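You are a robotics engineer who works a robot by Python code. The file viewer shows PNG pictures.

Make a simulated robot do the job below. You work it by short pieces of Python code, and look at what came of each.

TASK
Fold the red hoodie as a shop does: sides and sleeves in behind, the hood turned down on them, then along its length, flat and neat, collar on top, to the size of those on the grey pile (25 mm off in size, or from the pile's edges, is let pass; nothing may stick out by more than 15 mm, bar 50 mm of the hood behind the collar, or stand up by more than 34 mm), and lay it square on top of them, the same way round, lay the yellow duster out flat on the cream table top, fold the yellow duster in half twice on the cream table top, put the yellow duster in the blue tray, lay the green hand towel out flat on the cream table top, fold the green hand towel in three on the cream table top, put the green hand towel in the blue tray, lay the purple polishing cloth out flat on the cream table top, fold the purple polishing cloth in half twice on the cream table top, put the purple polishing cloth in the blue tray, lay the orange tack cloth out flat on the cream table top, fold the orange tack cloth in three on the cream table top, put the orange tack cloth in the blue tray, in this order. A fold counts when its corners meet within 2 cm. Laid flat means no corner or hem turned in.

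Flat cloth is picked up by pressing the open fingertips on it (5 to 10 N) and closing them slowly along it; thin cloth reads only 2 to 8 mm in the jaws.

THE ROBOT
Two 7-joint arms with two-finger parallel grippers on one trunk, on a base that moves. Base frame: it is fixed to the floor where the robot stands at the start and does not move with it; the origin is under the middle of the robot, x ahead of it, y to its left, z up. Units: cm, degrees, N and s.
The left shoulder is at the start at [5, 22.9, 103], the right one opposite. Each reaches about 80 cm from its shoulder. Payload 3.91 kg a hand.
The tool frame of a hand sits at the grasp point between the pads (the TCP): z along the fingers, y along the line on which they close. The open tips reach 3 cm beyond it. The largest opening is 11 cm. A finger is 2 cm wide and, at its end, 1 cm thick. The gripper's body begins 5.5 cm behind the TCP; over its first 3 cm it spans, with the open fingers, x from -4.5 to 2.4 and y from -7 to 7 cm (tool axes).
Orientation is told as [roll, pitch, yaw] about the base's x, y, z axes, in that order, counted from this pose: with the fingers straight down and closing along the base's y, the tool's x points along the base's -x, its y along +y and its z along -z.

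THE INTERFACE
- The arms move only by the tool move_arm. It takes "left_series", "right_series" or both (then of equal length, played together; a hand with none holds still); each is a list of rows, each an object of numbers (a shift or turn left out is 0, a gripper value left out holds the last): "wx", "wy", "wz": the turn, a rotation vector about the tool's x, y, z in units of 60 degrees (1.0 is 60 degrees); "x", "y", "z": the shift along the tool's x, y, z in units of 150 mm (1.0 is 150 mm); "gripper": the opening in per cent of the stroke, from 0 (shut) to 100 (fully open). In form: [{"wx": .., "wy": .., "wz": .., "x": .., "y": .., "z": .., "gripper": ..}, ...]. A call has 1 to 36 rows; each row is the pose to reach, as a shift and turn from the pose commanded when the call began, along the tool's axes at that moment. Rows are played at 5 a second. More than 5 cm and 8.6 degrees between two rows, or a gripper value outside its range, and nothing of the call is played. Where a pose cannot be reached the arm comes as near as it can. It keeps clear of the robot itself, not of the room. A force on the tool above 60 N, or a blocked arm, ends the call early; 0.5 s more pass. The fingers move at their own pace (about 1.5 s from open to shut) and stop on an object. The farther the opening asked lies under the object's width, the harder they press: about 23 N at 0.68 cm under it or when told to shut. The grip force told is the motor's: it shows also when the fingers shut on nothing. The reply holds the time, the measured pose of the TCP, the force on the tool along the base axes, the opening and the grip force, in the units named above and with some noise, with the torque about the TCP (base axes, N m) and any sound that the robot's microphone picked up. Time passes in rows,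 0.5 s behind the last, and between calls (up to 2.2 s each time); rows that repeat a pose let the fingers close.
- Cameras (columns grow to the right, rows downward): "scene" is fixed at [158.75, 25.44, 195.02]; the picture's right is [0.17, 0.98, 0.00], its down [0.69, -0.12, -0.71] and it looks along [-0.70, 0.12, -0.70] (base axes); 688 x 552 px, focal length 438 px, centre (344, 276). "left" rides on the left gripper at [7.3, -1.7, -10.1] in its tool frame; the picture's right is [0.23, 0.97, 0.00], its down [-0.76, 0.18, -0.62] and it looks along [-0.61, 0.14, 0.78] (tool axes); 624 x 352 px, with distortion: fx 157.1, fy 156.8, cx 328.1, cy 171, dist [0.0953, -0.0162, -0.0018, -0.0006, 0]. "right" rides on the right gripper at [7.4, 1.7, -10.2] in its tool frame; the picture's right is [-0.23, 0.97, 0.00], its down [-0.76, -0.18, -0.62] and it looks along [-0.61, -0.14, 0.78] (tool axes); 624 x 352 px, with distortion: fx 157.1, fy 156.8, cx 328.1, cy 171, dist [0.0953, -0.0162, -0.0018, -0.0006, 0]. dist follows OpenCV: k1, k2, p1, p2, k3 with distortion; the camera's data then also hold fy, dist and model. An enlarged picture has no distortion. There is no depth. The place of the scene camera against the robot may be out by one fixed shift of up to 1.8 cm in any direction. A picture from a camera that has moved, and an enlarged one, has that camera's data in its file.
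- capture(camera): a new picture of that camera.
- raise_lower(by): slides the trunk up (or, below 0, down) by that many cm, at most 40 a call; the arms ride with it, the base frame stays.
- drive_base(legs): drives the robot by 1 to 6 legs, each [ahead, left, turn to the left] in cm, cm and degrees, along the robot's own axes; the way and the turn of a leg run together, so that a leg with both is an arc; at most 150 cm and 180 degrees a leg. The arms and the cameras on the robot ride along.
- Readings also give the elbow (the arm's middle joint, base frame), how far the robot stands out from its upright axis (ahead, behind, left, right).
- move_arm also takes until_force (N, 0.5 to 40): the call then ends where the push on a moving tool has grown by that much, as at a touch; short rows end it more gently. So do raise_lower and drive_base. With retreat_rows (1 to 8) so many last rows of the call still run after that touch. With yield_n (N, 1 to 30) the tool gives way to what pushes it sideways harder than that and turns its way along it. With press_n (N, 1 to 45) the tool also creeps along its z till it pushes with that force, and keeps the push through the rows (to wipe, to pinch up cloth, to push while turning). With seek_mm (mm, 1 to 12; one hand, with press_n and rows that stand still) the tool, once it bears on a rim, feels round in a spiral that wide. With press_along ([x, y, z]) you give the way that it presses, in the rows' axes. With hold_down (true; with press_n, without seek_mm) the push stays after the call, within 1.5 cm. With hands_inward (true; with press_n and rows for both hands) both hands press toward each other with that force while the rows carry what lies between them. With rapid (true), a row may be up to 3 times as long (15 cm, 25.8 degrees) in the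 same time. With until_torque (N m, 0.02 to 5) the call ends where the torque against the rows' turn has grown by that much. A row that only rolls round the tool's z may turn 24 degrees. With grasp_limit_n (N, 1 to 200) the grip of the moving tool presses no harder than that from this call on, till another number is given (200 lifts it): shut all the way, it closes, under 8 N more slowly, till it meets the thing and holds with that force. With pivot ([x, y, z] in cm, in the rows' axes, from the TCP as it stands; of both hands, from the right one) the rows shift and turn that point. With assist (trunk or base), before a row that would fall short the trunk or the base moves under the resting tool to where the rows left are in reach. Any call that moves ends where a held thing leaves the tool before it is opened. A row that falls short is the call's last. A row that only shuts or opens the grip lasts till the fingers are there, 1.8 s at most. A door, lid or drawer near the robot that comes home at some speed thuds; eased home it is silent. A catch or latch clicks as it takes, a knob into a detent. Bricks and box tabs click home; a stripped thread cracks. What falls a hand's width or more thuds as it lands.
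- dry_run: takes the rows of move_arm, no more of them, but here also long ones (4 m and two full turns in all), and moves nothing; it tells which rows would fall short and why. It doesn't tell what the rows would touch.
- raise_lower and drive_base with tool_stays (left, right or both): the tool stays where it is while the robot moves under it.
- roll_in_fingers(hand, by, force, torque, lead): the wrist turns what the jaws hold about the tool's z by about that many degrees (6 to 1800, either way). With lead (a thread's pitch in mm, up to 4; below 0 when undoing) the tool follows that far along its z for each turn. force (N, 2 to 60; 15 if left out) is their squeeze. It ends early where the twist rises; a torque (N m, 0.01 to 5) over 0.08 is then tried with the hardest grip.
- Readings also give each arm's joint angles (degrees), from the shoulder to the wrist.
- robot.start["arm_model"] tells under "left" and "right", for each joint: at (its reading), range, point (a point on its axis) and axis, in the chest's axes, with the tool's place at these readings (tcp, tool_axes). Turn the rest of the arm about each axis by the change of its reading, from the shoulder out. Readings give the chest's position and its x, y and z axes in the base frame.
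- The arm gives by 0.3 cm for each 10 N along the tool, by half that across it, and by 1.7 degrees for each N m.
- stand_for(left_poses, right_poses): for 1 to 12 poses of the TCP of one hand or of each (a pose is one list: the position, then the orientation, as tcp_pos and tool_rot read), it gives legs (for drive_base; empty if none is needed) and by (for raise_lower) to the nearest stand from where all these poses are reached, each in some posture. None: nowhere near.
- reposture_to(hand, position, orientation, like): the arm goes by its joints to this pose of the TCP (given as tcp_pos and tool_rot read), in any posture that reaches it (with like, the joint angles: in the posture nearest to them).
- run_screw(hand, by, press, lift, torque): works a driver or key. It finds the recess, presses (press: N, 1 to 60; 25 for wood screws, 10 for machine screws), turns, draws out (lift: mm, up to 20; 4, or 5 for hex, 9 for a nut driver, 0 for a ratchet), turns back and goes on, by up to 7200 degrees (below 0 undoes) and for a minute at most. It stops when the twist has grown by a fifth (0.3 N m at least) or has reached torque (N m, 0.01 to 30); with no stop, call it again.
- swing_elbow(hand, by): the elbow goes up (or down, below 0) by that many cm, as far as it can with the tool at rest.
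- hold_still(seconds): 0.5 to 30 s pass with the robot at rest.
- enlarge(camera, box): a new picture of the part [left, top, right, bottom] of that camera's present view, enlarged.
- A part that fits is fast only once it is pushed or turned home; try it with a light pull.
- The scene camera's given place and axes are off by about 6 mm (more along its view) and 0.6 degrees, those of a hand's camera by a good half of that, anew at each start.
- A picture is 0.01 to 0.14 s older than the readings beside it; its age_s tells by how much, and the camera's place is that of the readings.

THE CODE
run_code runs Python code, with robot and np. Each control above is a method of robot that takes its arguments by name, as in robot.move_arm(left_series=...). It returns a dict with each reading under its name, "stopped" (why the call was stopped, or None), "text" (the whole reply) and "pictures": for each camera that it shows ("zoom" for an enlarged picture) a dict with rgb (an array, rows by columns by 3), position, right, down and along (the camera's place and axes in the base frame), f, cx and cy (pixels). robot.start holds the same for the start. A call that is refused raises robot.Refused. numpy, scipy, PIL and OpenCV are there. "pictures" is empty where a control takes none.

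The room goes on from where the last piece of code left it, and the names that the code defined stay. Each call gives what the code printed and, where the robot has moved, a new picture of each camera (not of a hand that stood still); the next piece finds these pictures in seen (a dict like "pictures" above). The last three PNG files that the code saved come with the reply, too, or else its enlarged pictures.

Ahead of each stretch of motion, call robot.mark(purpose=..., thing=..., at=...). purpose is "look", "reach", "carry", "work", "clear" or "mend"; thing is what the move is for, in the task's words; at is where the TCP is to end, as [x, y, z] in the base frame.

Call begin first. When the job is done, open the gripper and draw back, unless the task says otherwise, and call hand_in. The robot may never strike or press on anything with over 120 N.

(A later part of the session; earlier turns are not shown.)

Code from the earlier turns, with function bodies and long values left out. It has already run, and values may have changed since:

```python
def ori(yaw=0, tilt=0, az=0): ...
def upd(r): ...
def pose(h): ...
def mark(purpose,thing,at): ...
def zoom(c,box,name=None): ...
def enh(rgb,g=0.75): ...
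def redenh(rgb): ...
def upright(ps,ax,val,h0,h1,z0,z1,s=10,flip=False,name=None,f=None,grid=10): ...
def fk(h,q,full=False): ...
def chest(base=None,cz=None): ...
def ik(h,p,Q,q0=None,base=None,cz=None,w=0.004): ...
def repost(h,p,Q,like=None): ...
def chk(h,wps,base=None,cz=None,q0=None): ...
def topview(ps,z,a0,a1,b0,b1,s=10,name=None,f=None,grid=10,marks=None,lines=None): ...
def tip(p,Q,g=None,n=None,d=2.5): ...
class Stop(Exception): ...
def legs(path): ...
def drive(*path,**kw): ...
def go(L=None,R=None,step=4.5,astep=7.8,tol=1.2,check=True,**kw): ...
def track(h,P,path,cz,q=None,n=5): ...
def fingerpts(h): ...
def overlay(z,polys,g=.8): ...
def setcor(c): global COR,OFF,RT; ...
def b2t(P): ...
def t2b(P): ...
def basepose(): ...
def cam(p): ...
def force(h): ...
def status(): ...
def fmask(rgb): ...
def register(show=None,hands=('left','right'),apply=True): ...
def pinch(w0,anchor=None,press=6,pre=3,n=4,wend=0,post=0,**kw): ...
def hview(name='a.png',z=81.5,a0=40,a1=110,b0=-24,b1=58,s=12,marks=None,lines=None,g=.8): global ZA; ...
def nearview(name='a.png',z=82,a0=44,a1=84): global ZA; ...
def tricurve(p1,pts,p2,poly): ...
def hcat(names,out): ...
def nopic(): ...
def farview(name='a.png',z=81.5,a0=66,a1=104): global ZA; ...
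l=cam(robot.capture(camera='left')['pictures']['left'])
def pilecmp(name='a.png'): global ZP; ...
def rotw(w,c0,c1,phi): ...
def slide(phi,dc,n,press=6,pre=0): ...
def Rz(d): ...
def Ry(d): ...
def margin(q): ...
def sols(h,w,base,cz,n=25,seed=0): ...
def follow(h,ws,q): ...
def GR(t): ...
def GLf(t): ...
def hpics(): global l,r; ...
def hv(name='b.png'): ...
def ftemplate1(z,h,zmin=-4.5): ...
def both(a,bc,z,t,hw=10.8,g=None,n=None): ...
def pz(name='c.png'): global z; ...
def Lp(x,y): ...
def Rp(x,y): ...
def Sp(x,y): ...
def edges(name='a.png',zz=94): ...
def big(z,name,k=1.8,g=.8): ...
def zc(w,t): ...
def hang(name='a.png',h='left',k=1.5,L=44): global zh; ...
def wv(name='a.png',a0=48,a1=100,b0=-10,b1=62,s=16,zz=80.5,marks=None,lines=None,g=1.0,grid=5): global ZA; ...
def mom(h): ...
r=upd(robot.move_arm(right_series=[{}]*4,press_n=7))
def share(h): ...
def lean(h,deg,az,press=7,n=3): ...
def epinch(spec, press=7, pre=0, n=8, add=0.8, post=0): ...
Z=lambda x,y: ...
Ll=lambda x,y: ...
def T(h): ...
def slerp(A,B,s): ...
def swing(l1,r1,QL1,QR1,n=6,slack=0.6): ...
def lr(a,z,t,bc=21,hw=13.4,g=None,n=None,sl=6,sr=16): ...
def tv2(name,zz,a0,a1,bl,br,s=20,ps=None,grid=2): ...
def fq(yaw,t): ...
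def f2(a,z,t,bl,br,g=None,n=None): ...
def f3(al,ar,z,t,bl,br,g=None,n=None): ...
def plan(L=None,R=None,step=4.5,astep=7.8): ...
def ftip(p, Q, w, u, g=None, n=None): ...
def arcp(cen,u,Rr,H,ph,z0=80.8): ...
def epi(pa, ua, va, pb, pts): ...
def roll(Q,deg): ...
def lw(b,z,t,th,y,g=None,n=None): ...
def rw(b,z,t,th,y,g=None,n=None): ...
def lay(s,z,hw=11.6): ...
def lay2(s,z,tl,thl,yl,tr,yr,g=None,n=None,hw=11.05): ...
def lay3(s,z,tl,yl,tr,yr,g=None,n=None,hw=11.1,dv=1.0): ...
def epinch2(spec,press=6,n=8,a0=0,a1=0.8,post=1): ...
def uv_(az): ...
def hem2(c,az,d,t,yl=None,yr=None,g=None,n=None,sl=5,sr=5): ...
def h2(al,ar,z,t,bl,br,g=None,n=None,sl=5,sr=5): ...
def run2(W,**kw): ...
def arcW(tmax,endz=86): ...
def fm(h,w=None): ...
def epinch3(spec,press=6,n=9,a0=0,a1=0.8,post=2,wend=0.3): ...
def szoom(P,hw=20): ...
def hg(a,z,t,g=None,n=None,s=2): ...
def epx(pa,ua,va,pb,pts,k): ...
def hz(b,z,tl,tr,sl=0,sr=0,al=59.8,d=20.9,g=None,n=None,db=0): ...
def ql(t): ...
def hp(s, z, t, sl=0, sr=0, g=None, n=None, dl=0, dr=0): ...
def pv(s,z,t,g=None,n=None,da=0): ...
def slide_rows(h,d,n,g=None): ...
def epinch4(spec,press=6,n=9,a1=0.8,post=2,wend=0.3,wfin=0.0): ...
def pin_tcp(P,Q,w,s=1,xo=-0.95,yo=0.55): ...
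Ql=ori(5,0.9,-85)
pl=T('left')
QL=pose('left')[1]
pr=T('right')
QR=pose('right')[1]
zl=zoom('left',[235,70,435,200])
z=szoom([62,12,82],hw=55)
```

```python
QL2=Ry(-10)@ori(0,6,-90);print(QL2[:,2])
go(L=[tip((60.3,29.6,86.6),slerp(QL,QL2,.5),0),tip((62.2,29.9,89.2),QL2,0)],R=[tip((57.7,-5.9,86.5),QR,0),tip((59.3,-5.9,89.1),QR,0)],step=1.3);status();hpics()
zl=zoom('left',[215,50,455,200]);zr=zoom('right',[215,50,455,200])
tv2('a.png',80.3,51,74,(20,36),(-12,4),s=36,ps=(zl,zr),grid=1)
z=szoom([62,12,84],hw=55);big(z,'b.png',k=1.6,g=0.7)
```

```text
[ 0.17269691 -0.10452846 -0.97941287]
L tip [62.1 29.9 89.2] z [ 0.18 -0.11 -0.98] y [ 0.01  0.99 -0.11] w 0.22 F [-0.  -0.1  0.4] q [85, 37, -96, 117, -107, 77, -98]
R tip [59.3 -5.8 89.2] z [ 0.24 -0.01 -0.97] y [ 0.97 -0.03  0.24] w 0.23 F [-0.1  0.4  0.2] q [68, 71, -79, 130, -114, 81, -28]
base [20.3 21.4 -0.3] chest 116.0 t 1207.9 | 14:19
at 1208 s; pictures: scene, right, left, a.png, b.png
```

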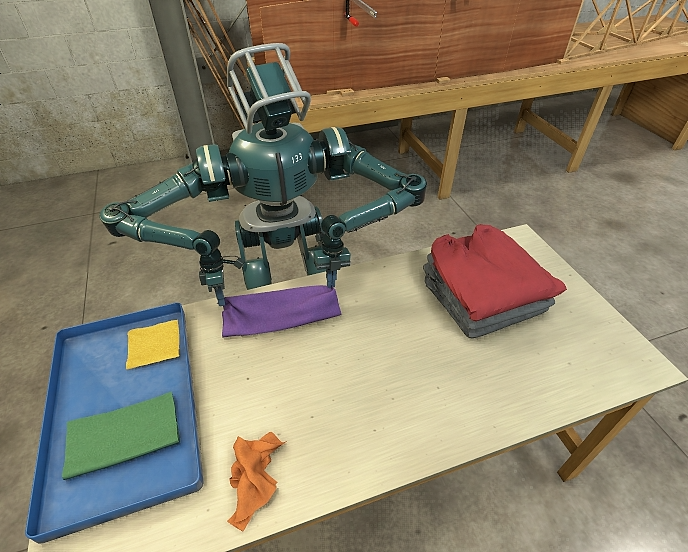

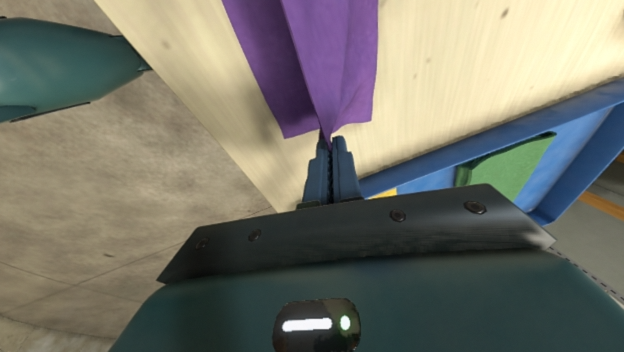

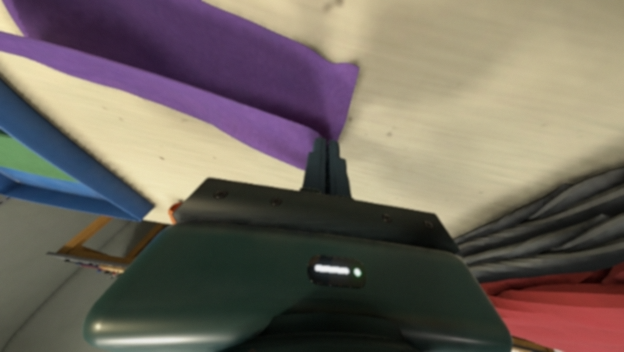

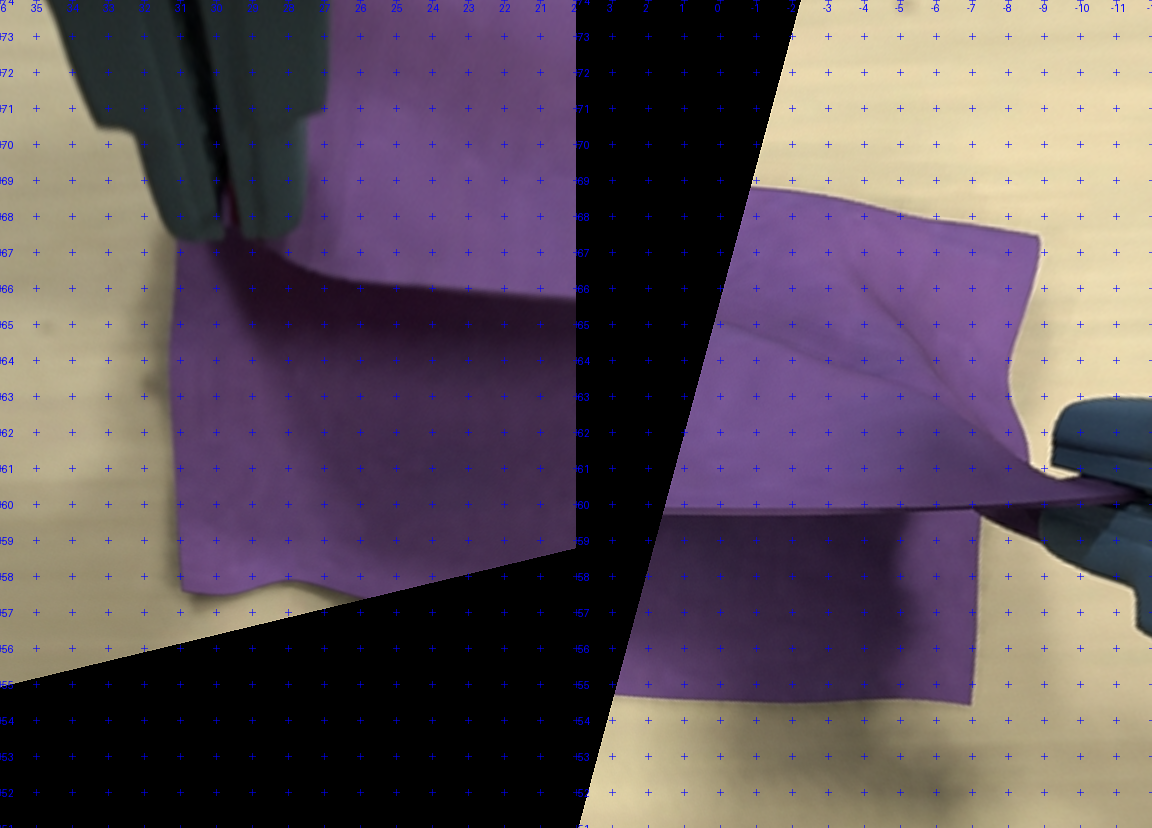

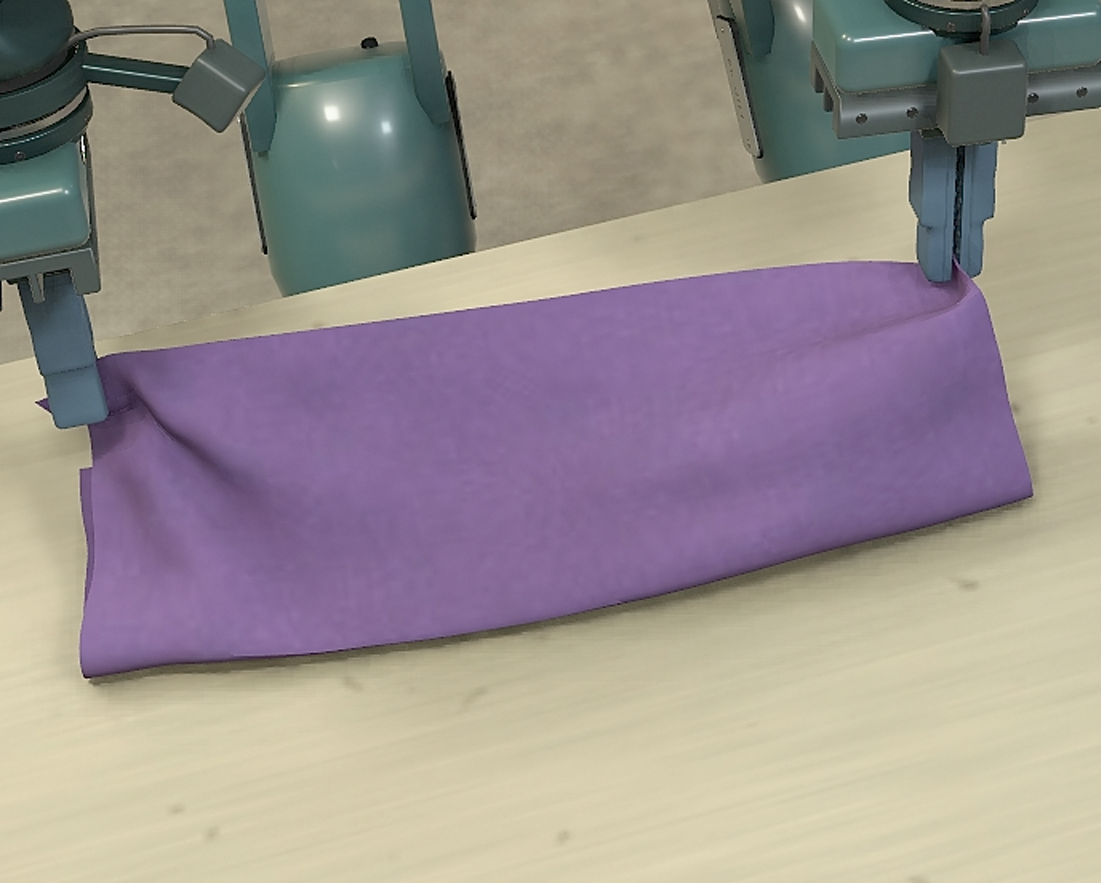

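```python
QL3=Ry(-5)@ori(-4,6,-90);QR3=ori(-94,14,-4)
go(L=[tip((60.0,29.9,86.4),QL2,0),tip((59.0,29.8,83.8),QL3,0),tip((58.9,29.6,81.6),QL3,0)],R=[tip((57.1,-5.9,86.3),QR3,0),tip((56.1,-5.9,83.8),QR3,0),tip((56.0,-5.9,81.7),QR3,0)],step=1.2);status();hpics()
zl=zoom('left',[215,50,455,200]);zr=zoom('right',[215,50,455,200])
tv2('a.png',80.3,51,71,(20,36),(-12,4),s=38,ps=(zl,zr),grid=1)
_=wv('b.png',46,80,-14,42,s=22,zz=80.4,g=0.7,grid=5)
```

```text
L tip [58.8 29.5 81.6] z [ 0.09 -0.1  -0.99] y [ 0.09  0.99 -0.1 ] w 0.22 F [ 0.2 -0.3 -0.4] q [77, 35, -101, 115, -112, 72, -100]
R tip [55.9 -6.  81.6] z [ 0.24 -0.02 -0.97] y [ 0.97 -0.07  0.24] w 0.23 F [-0.1  0.6  0.2] q [57, 72, -85, 131, -129, 72, -21]
base [20.3 21.4 -0.3] chest 116.0 t 1210.5 | 14:19
at 1210 s; pictures: scene, right, left, a.png, b.png
```

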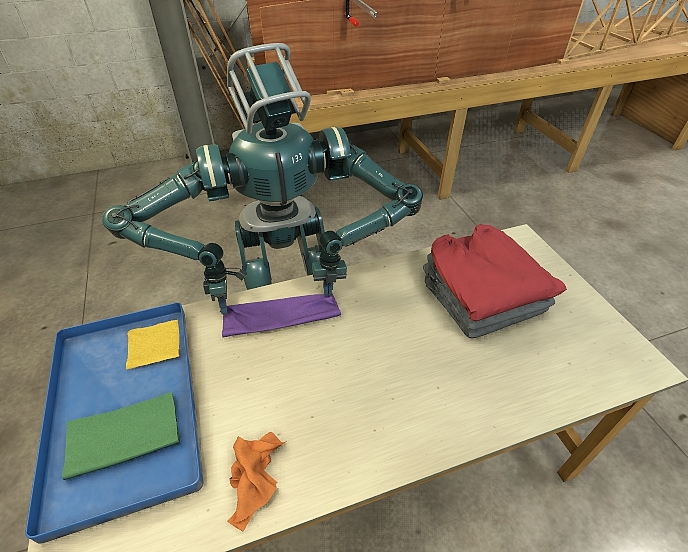

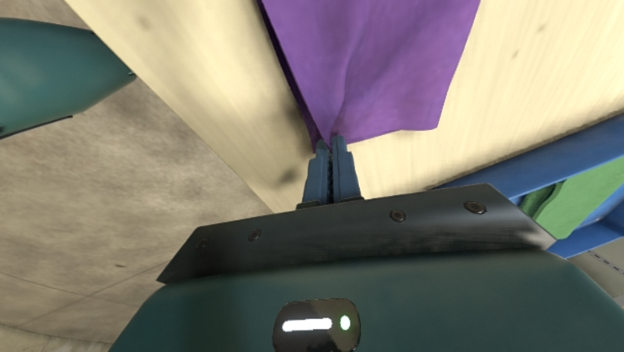

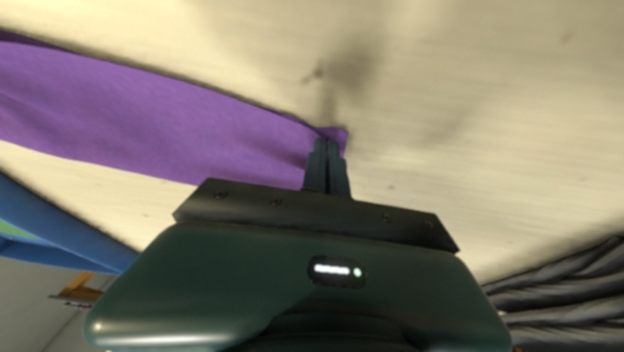

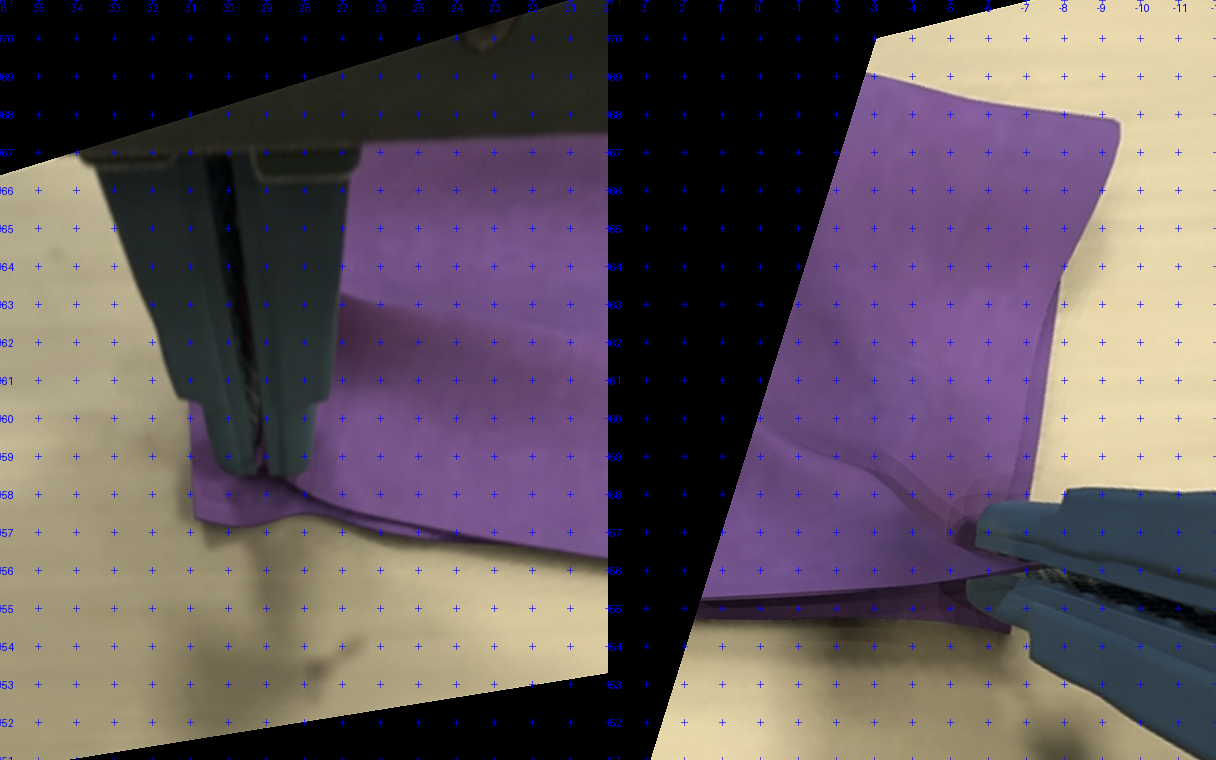

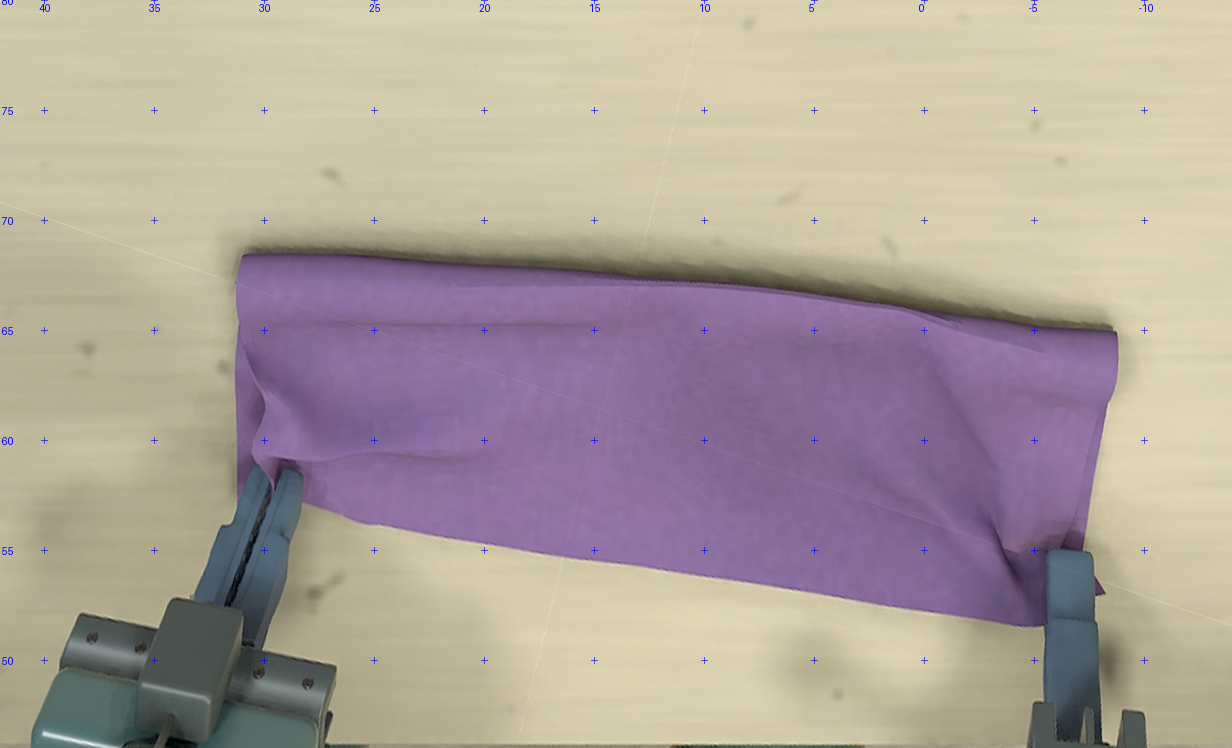

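```python
pl=T('left');QL=pose('left')[1];pr=T('right');QR=pose('right')[1]
mark('clear','purple polishing cloth',[57,-6,88])
go(L=[tip(pl+[0.3,0.3,-0.2],QL,0.8,2),tip(pl+[0.3,1.0,-0.2],QL,2.2,2),tip(pl+[0.3,3.2,0.0],QL,2.4,2),tip(pl+[0.3,5,4],QL,2.6,2)],
   R=[tip(pr+[0.0,0,-0.2],QR,0.8,2),tip(pr+[-0.7,0,-0.1],QR,2.2,2),tip(pr+[-2.8,0,0.1],ori(-94,7,-4),2.4,2),tip(pr+[-2.8,0,4.5],ori(-90,2,-4),2.6,2)]);status();hpics()
zl=zoom('left',[195,50,435,200]);zr=zoom('right',[235,50,475,200])
tv2('a.png',80.3,51,73,(20,36),(-12,4),s=36,ps=(zl,zr),grid=1)
_=wv('b.png',46,80,-14,42,s=22,zz=80.4,g=0.7,grid=5)
```

```text
L tip [59.3 34.9 85.5] z [ 0.09 -0.1  -0.99] y [ 0.08  0.99 -0.09] w 2.59 F [-0.1 -0.2  0.1] q [82, 46, -100, 120, -106, 73, -108]
R tip [53.2 -5.8 86.2] z [ 0.04 -0.   -1.  ] y [1.   0.01 0.04] w 2.61 F [ 0.3 -0.4 -0.4] q [64, 72, -80, 132, -108, 83, -31]
base [20.3 21.4 -0.3] chest 116.14 t 1212.7 | 14:20
at 1213 s; pictures: scene, right, left, a.png, b.png
```

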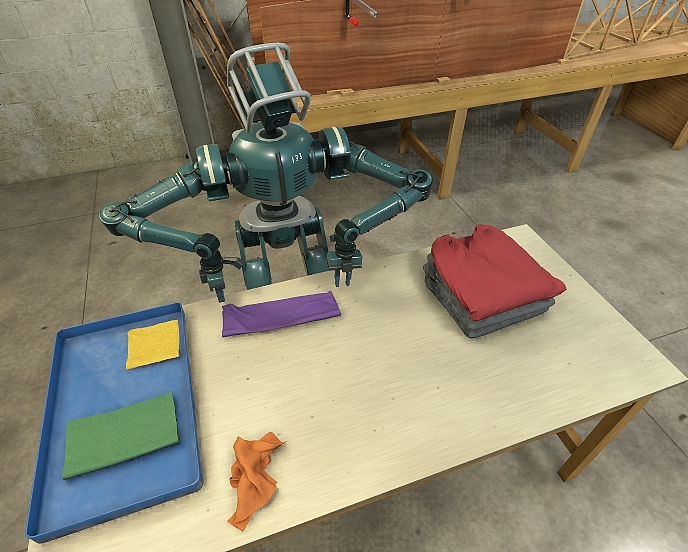

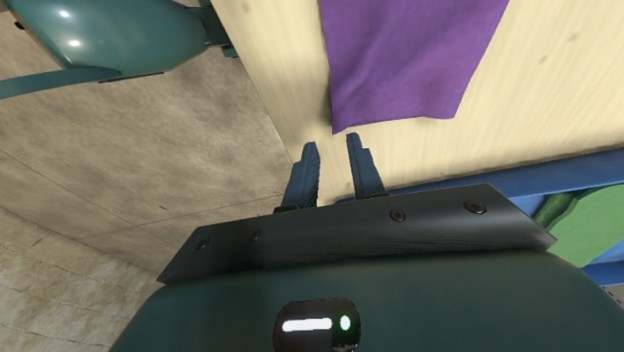

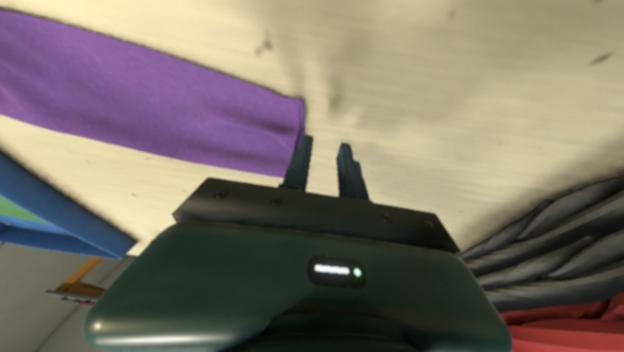

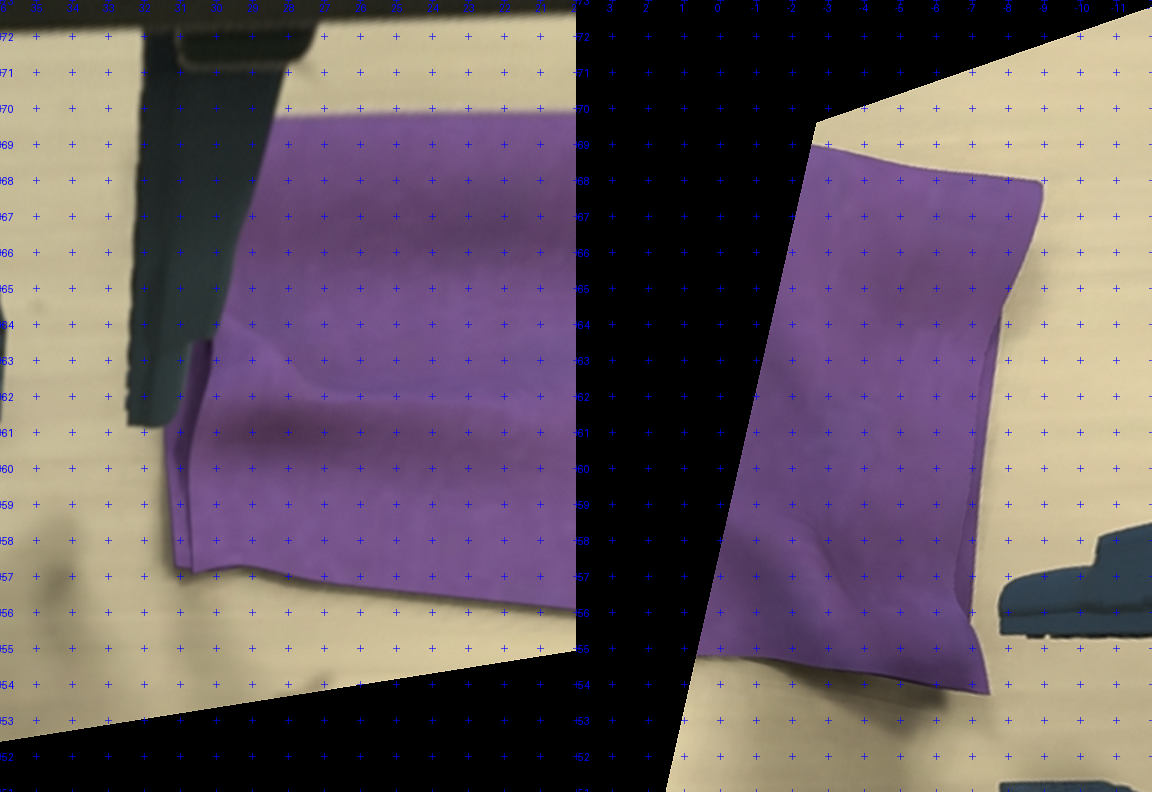

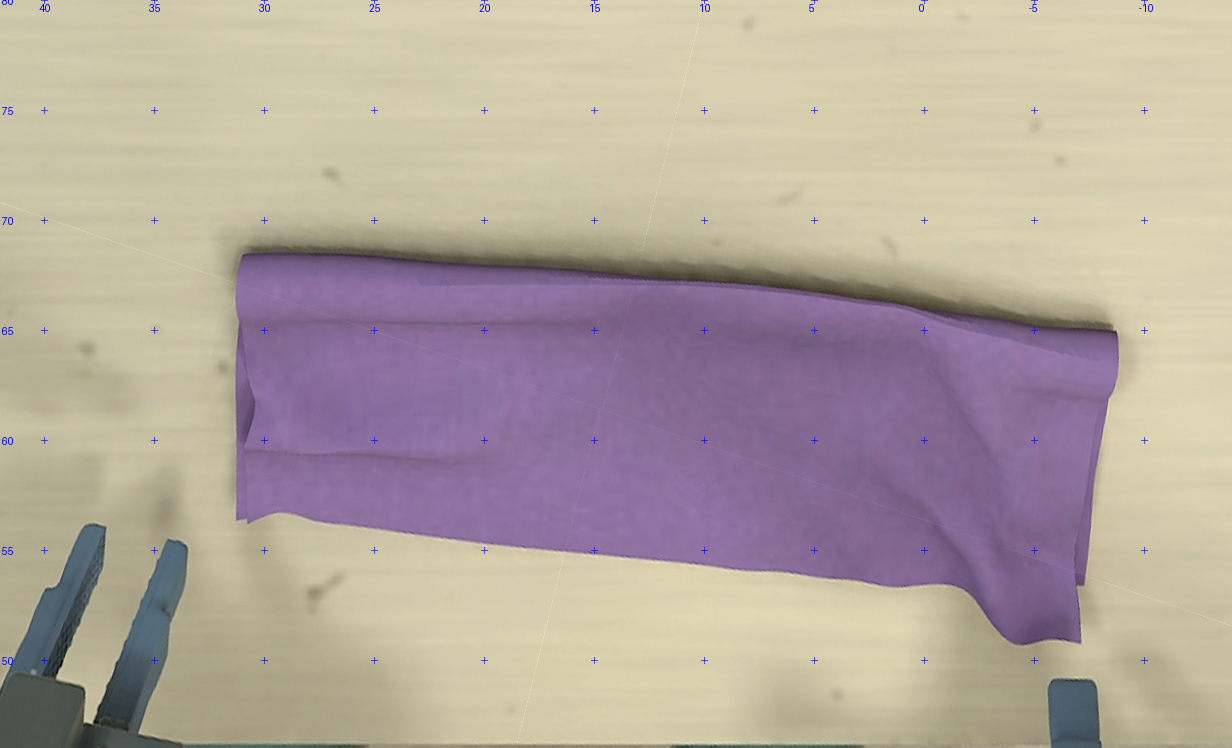

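```python
zr=zoom('right',[295,60,415,150]);big(zr,'a.png',k=2,g=0.8)
z=szoom([56,-4,81],hw=12);big(z,'b.png',k=1.5,g=0.7)
zl=zoom('left',[245,80,345,170]);big(zl,'c.png',k=2,g=0.8)
```

```text
at 1213 s; pictures: a.png, b.png, c.png
```

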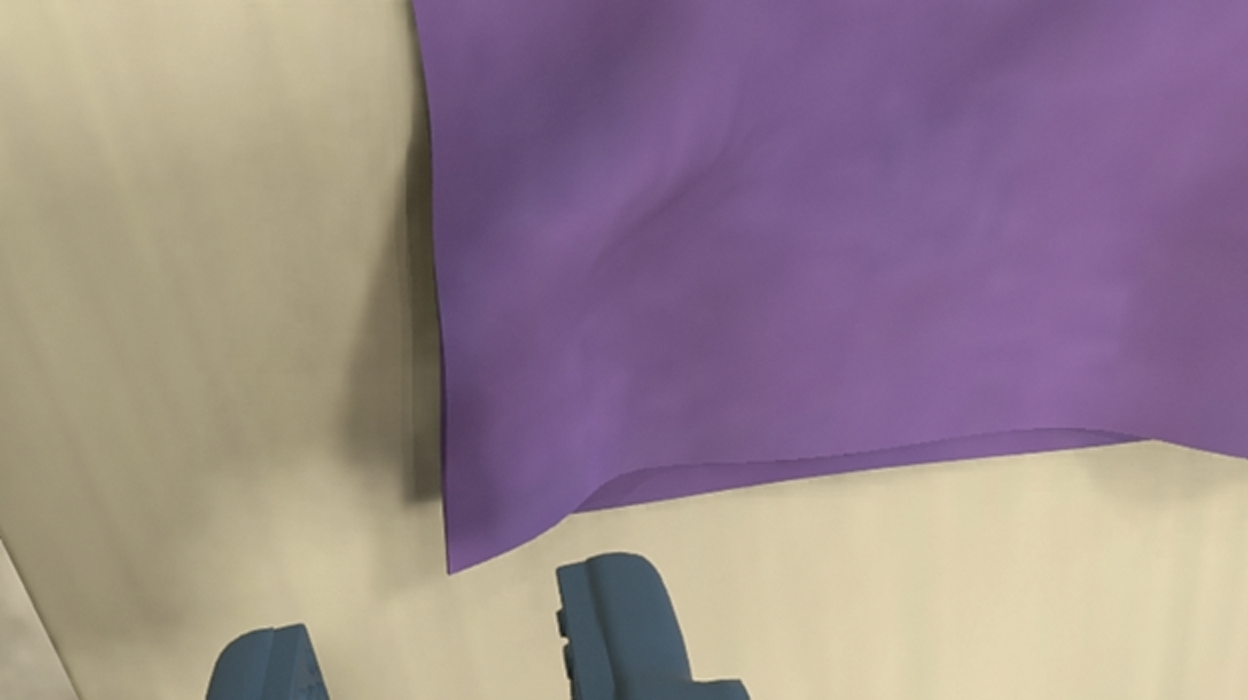

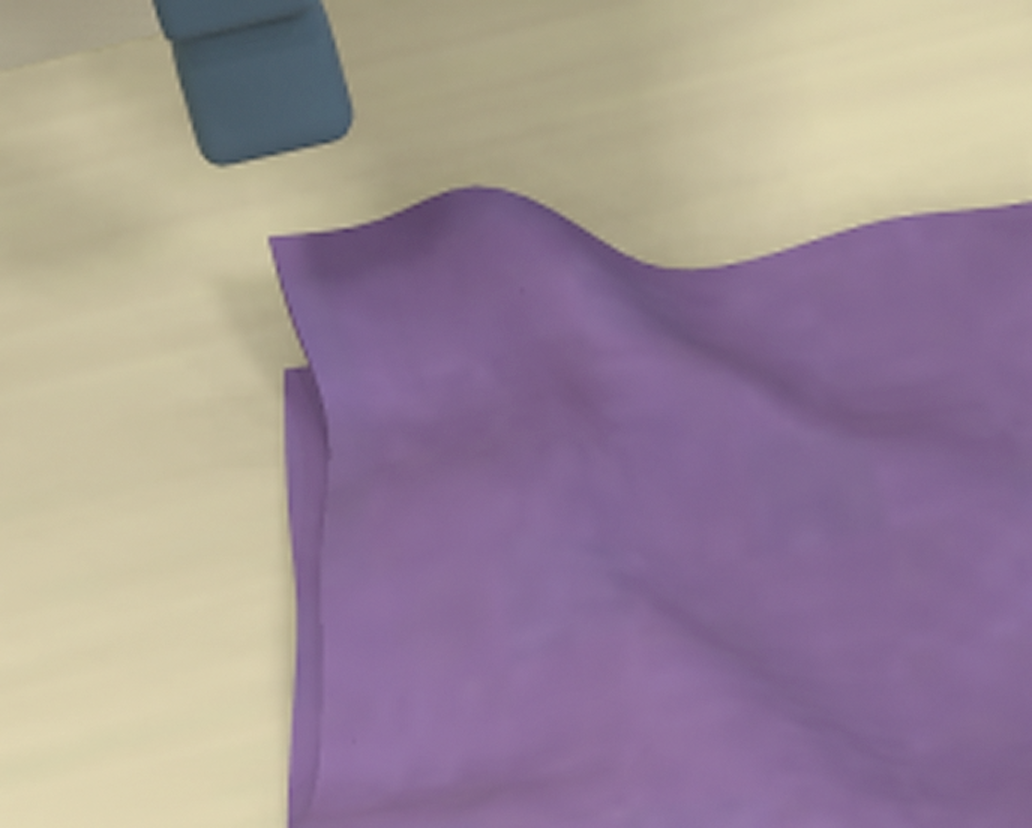

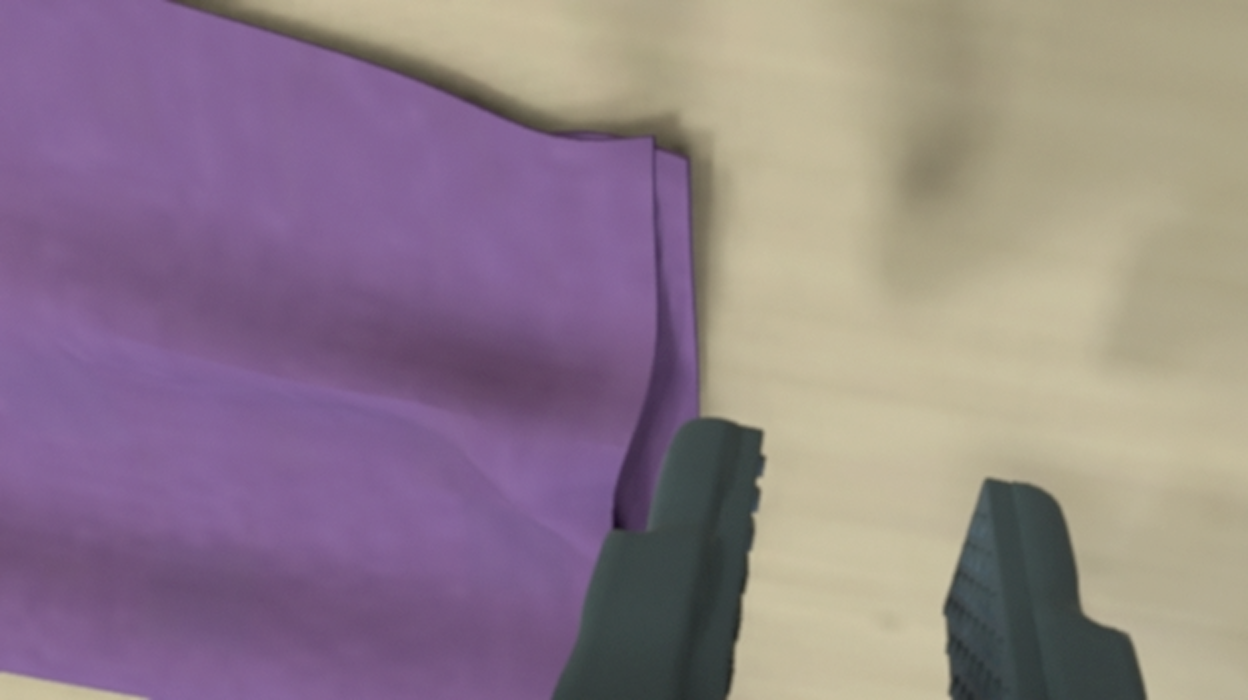

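```python
mark('work','purple polishing cloth',[55.2,-5.2,83])
Qe=ori(-93,0,0)
go(R=[tip((55.0,-5.1,84),Qe,0.7),tip((55.3,-5.1,81.1),Qe,0.7)],step=1.2)
r_=upd(robot.move_arm(right_series=[{}]*3,press_n=6));status();hpics()
zr=zoom('right',[235,50,475,200]);topview([r,zr],80.3,50,71,-12,4,s=36,name='c.png',grid=1,f=lambda x:enh(x,0.8))
pr=T('right')
go(R=[tip(pr+[0,0,1.5],Qe,0.7),tip(pr+[0.5,2,6],ori(-85),1.5)],step=3);status();hpics()
zr=zoom('right',[235,70,475,220]);topview([r,zr],80.3,50,71,-12,4,s=36,name='a.png',grid=1,f=lambda x:enh(x,0.8))
_=wv('b.png',46,80,-14,42,s=22,zz=80.4,g=0.7,grid=5)
```

```text
L tip [59.3 34.9 85.5] z [ 0.09 -0.1  -0.99] y [ 0.08  0.99 -0.09] w 2.59 F [ 0.6 -0.2  1. ] q [82, 46, -100, 120, -106, 73, -108]
R tip [55.3 -5.2 80.7] z [ 0.  0. -1.] y [ 1.   -0.05 -0.  ] w 0.61 F [-0.4  0.   5.3] q [59, 66, -83, 122, -112, 79, -30]
base [20.3 21.4 -0.3] chest 116.15 t 1215.0 | 14:20
L tip [59.3 34.8 85.5] z [ 0.09 -0.1  -0.99] y [ 0.08  0.99 -0.09] w 2.59 F [ 0.2 -0.5 -0.4] q [82, 46, -100, 120, -106, 73, -108]
R tip [55.8 -3.2 86.4] z [-0. -0. -1.] y [ 1.    0.09 -0.  ] w 1.5 F [ 0.3 -0.1 -0.3] q [65, 64, -79, 126, -106, 87, -34]
base [20.3 21.4 -0.3] chest 116.13 t 1216.1 | 14:21
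at 1216 s; pictures: scene, right, c.png, a.png, b.png
```

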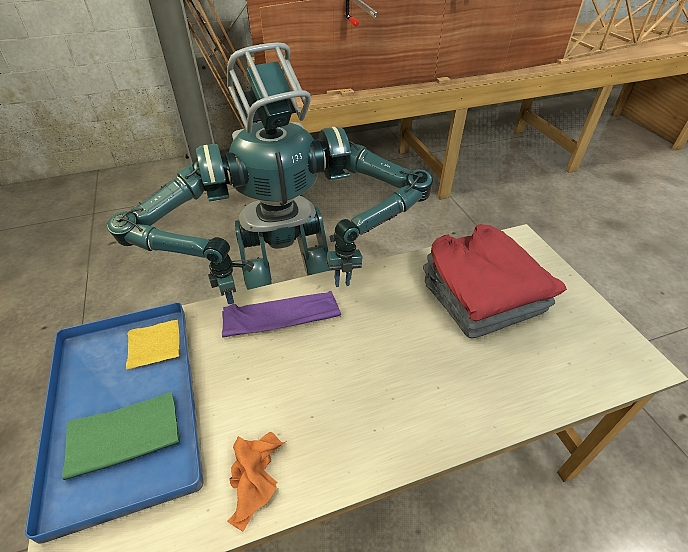

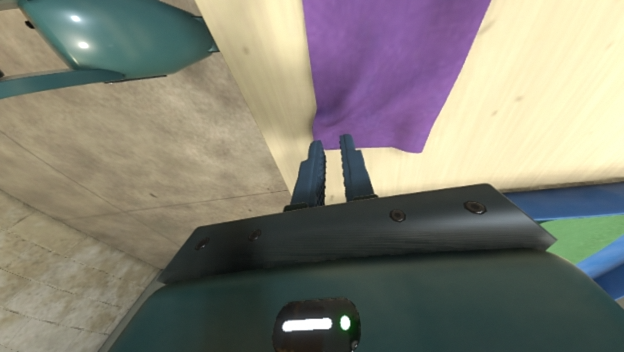

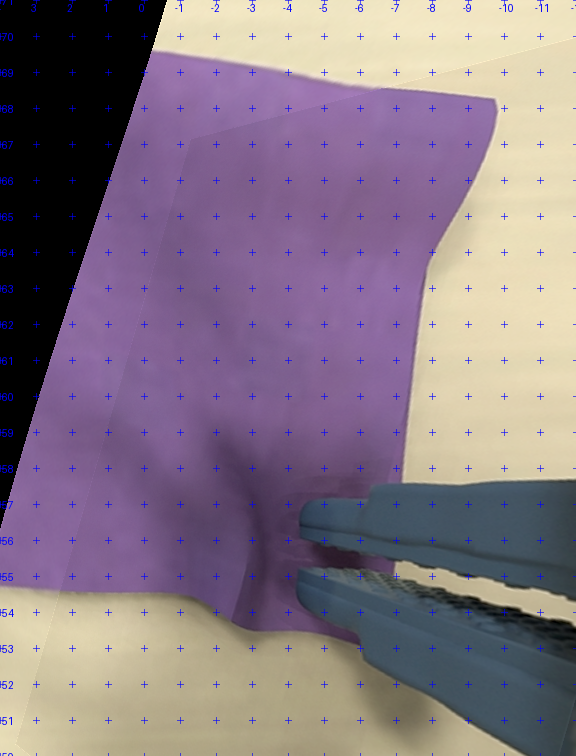

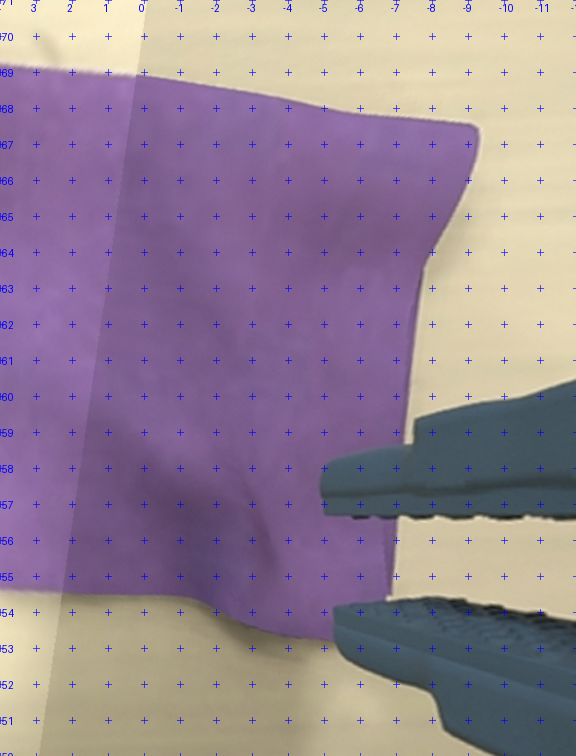

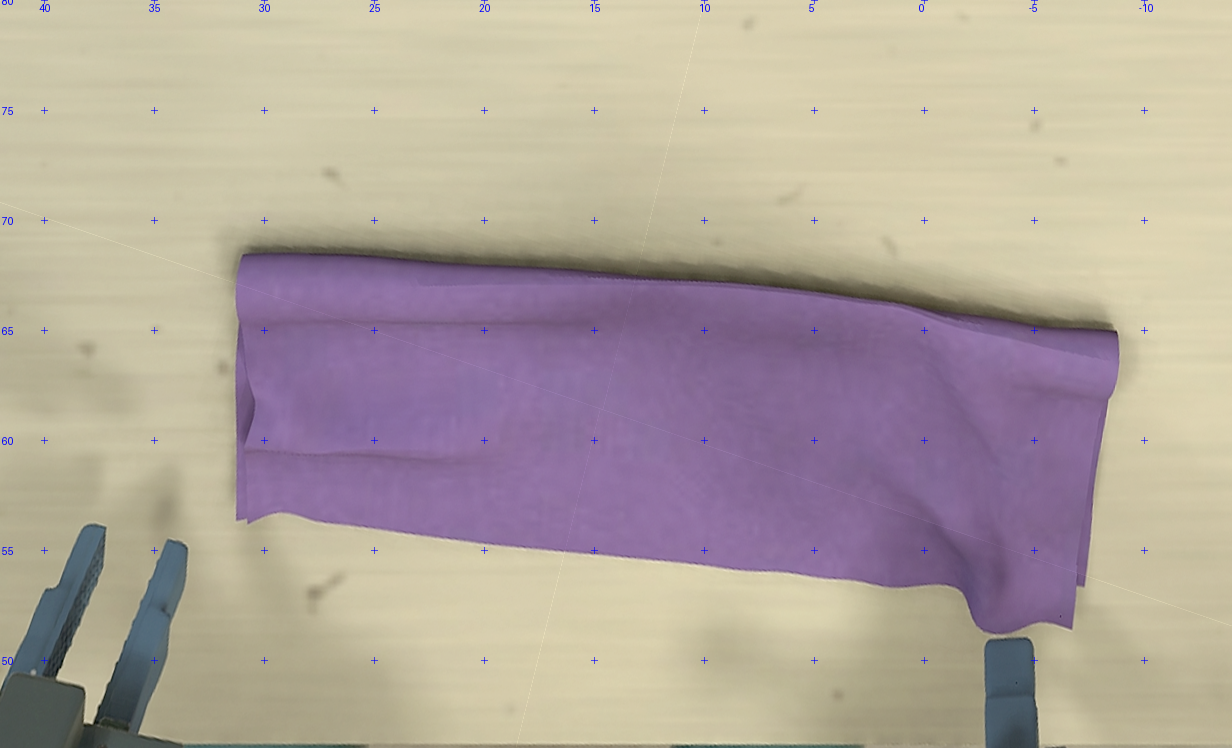

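```python
Qe=ori(-102,3,168)
go(R=[tip((52.6,-5.1,83),Qe,0.7),tip((52.6,-5.1,81.3),Qe,0.7)],step=2);hpics()
zr=zoom('right',[275,90,395,180]);topview([r,zr],80.3,49,60,-10,1,s=55,name='c.png',grid=1,marks=[p[:2] for p in fm('right')],f=lambda x:enh(x,0.8));status()
```

```text
L tip [59.3 34.9 85.5] z [ 0.09 -0.1  -0.99] y [ 0.08  0.99 -0.09] w 2.59 F [-0.2 -0.5 -0.3] q [82, 46, -100, 120, -106, 73, -108]
R tip [52.5 -5.  81.5] z [-0.05  0.01 -1.  ] y [ 0.98 -0.21 -0.05] w 0.62 F [0.5 0.4 0.8] q [57, 68, -81, 126, -110, 80, -19]
base [20.3 21.4 -0.3] chest 116.14 t 1217.3 | 14:21
at 1217 s; pictures: scene, right, c.png
```

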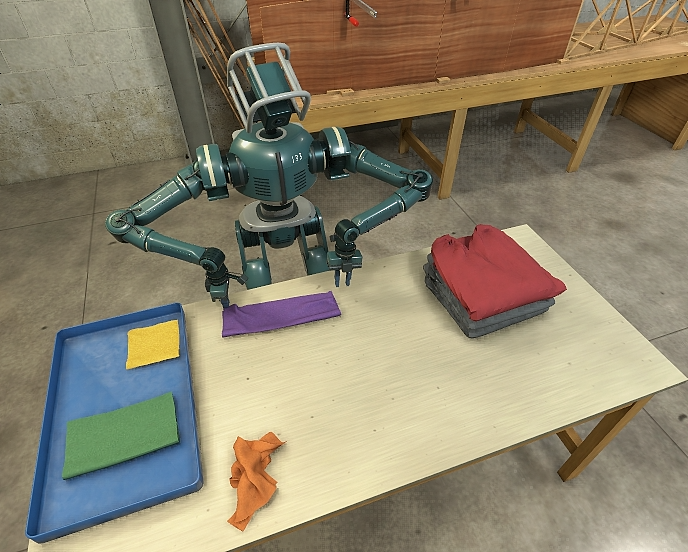

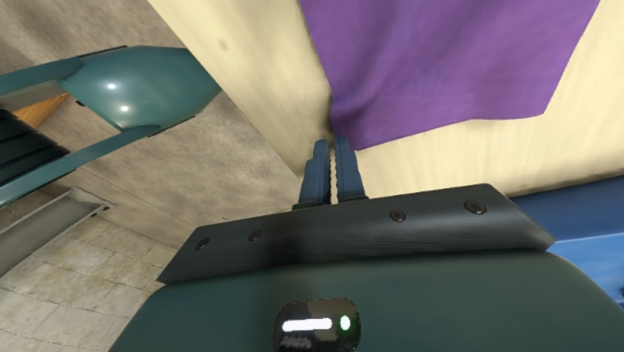

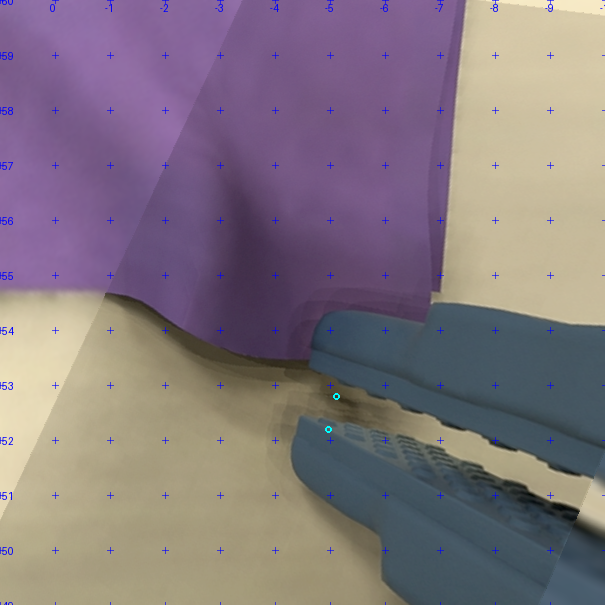

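```python
go(R=[tip((52.5,-5.0,80.95),Qe,0.7)])
rows=[{}]*3+slide_rows('right',[1.0,-0.8,0],5)
r_=upd(robot.move_arm(right_series=rows,press_n=3));status();print(share('right'))
pr=T('right')
mark('reach','purple polishing cloth',[62.5,29.5,84])
go(R=[tip(pr+[0,0,1.5],Qe,0.7),tip(pr+[0.5,3,6.5],ori(-88),2)],step=3);hpics()
zr=zoom('right',[235,70,475,220]);topview([r,zr],80.3,50,71,-12,4,s=36,name='a.png',grid=1,f=lambda x:enh(x,0.8))
_=wv('b.png',46,80,-14,42,s=22,zz=80.4,g=0.7,grid=5)
```

```text
L tip [59.3 34.9 85.5] z [ 0.09 -0.1  -0.99] y [ 0.08  0.99 -0.09] w 2.59 F [ 0.2  0.2 -0.8] q [82, 46, -100, 120, -106, 73, -108]
R tip [53.6 -5.6 80.8] z [-0.05  0.01 -1.  ] y [ 0.98 -0.21 -0.06] w 0.63 F [-1.3  1.4  3.4] q [57, 68, -81, 123, -110, 80, -22]
base [20.3 21.4 -0.3] chest 116.14 t 1219.9 | 14:21
(array([ 1.15, -0.66, -0.07]), 3.3)
at 1221 s; pictures: scene, right, a.png, b.png
```

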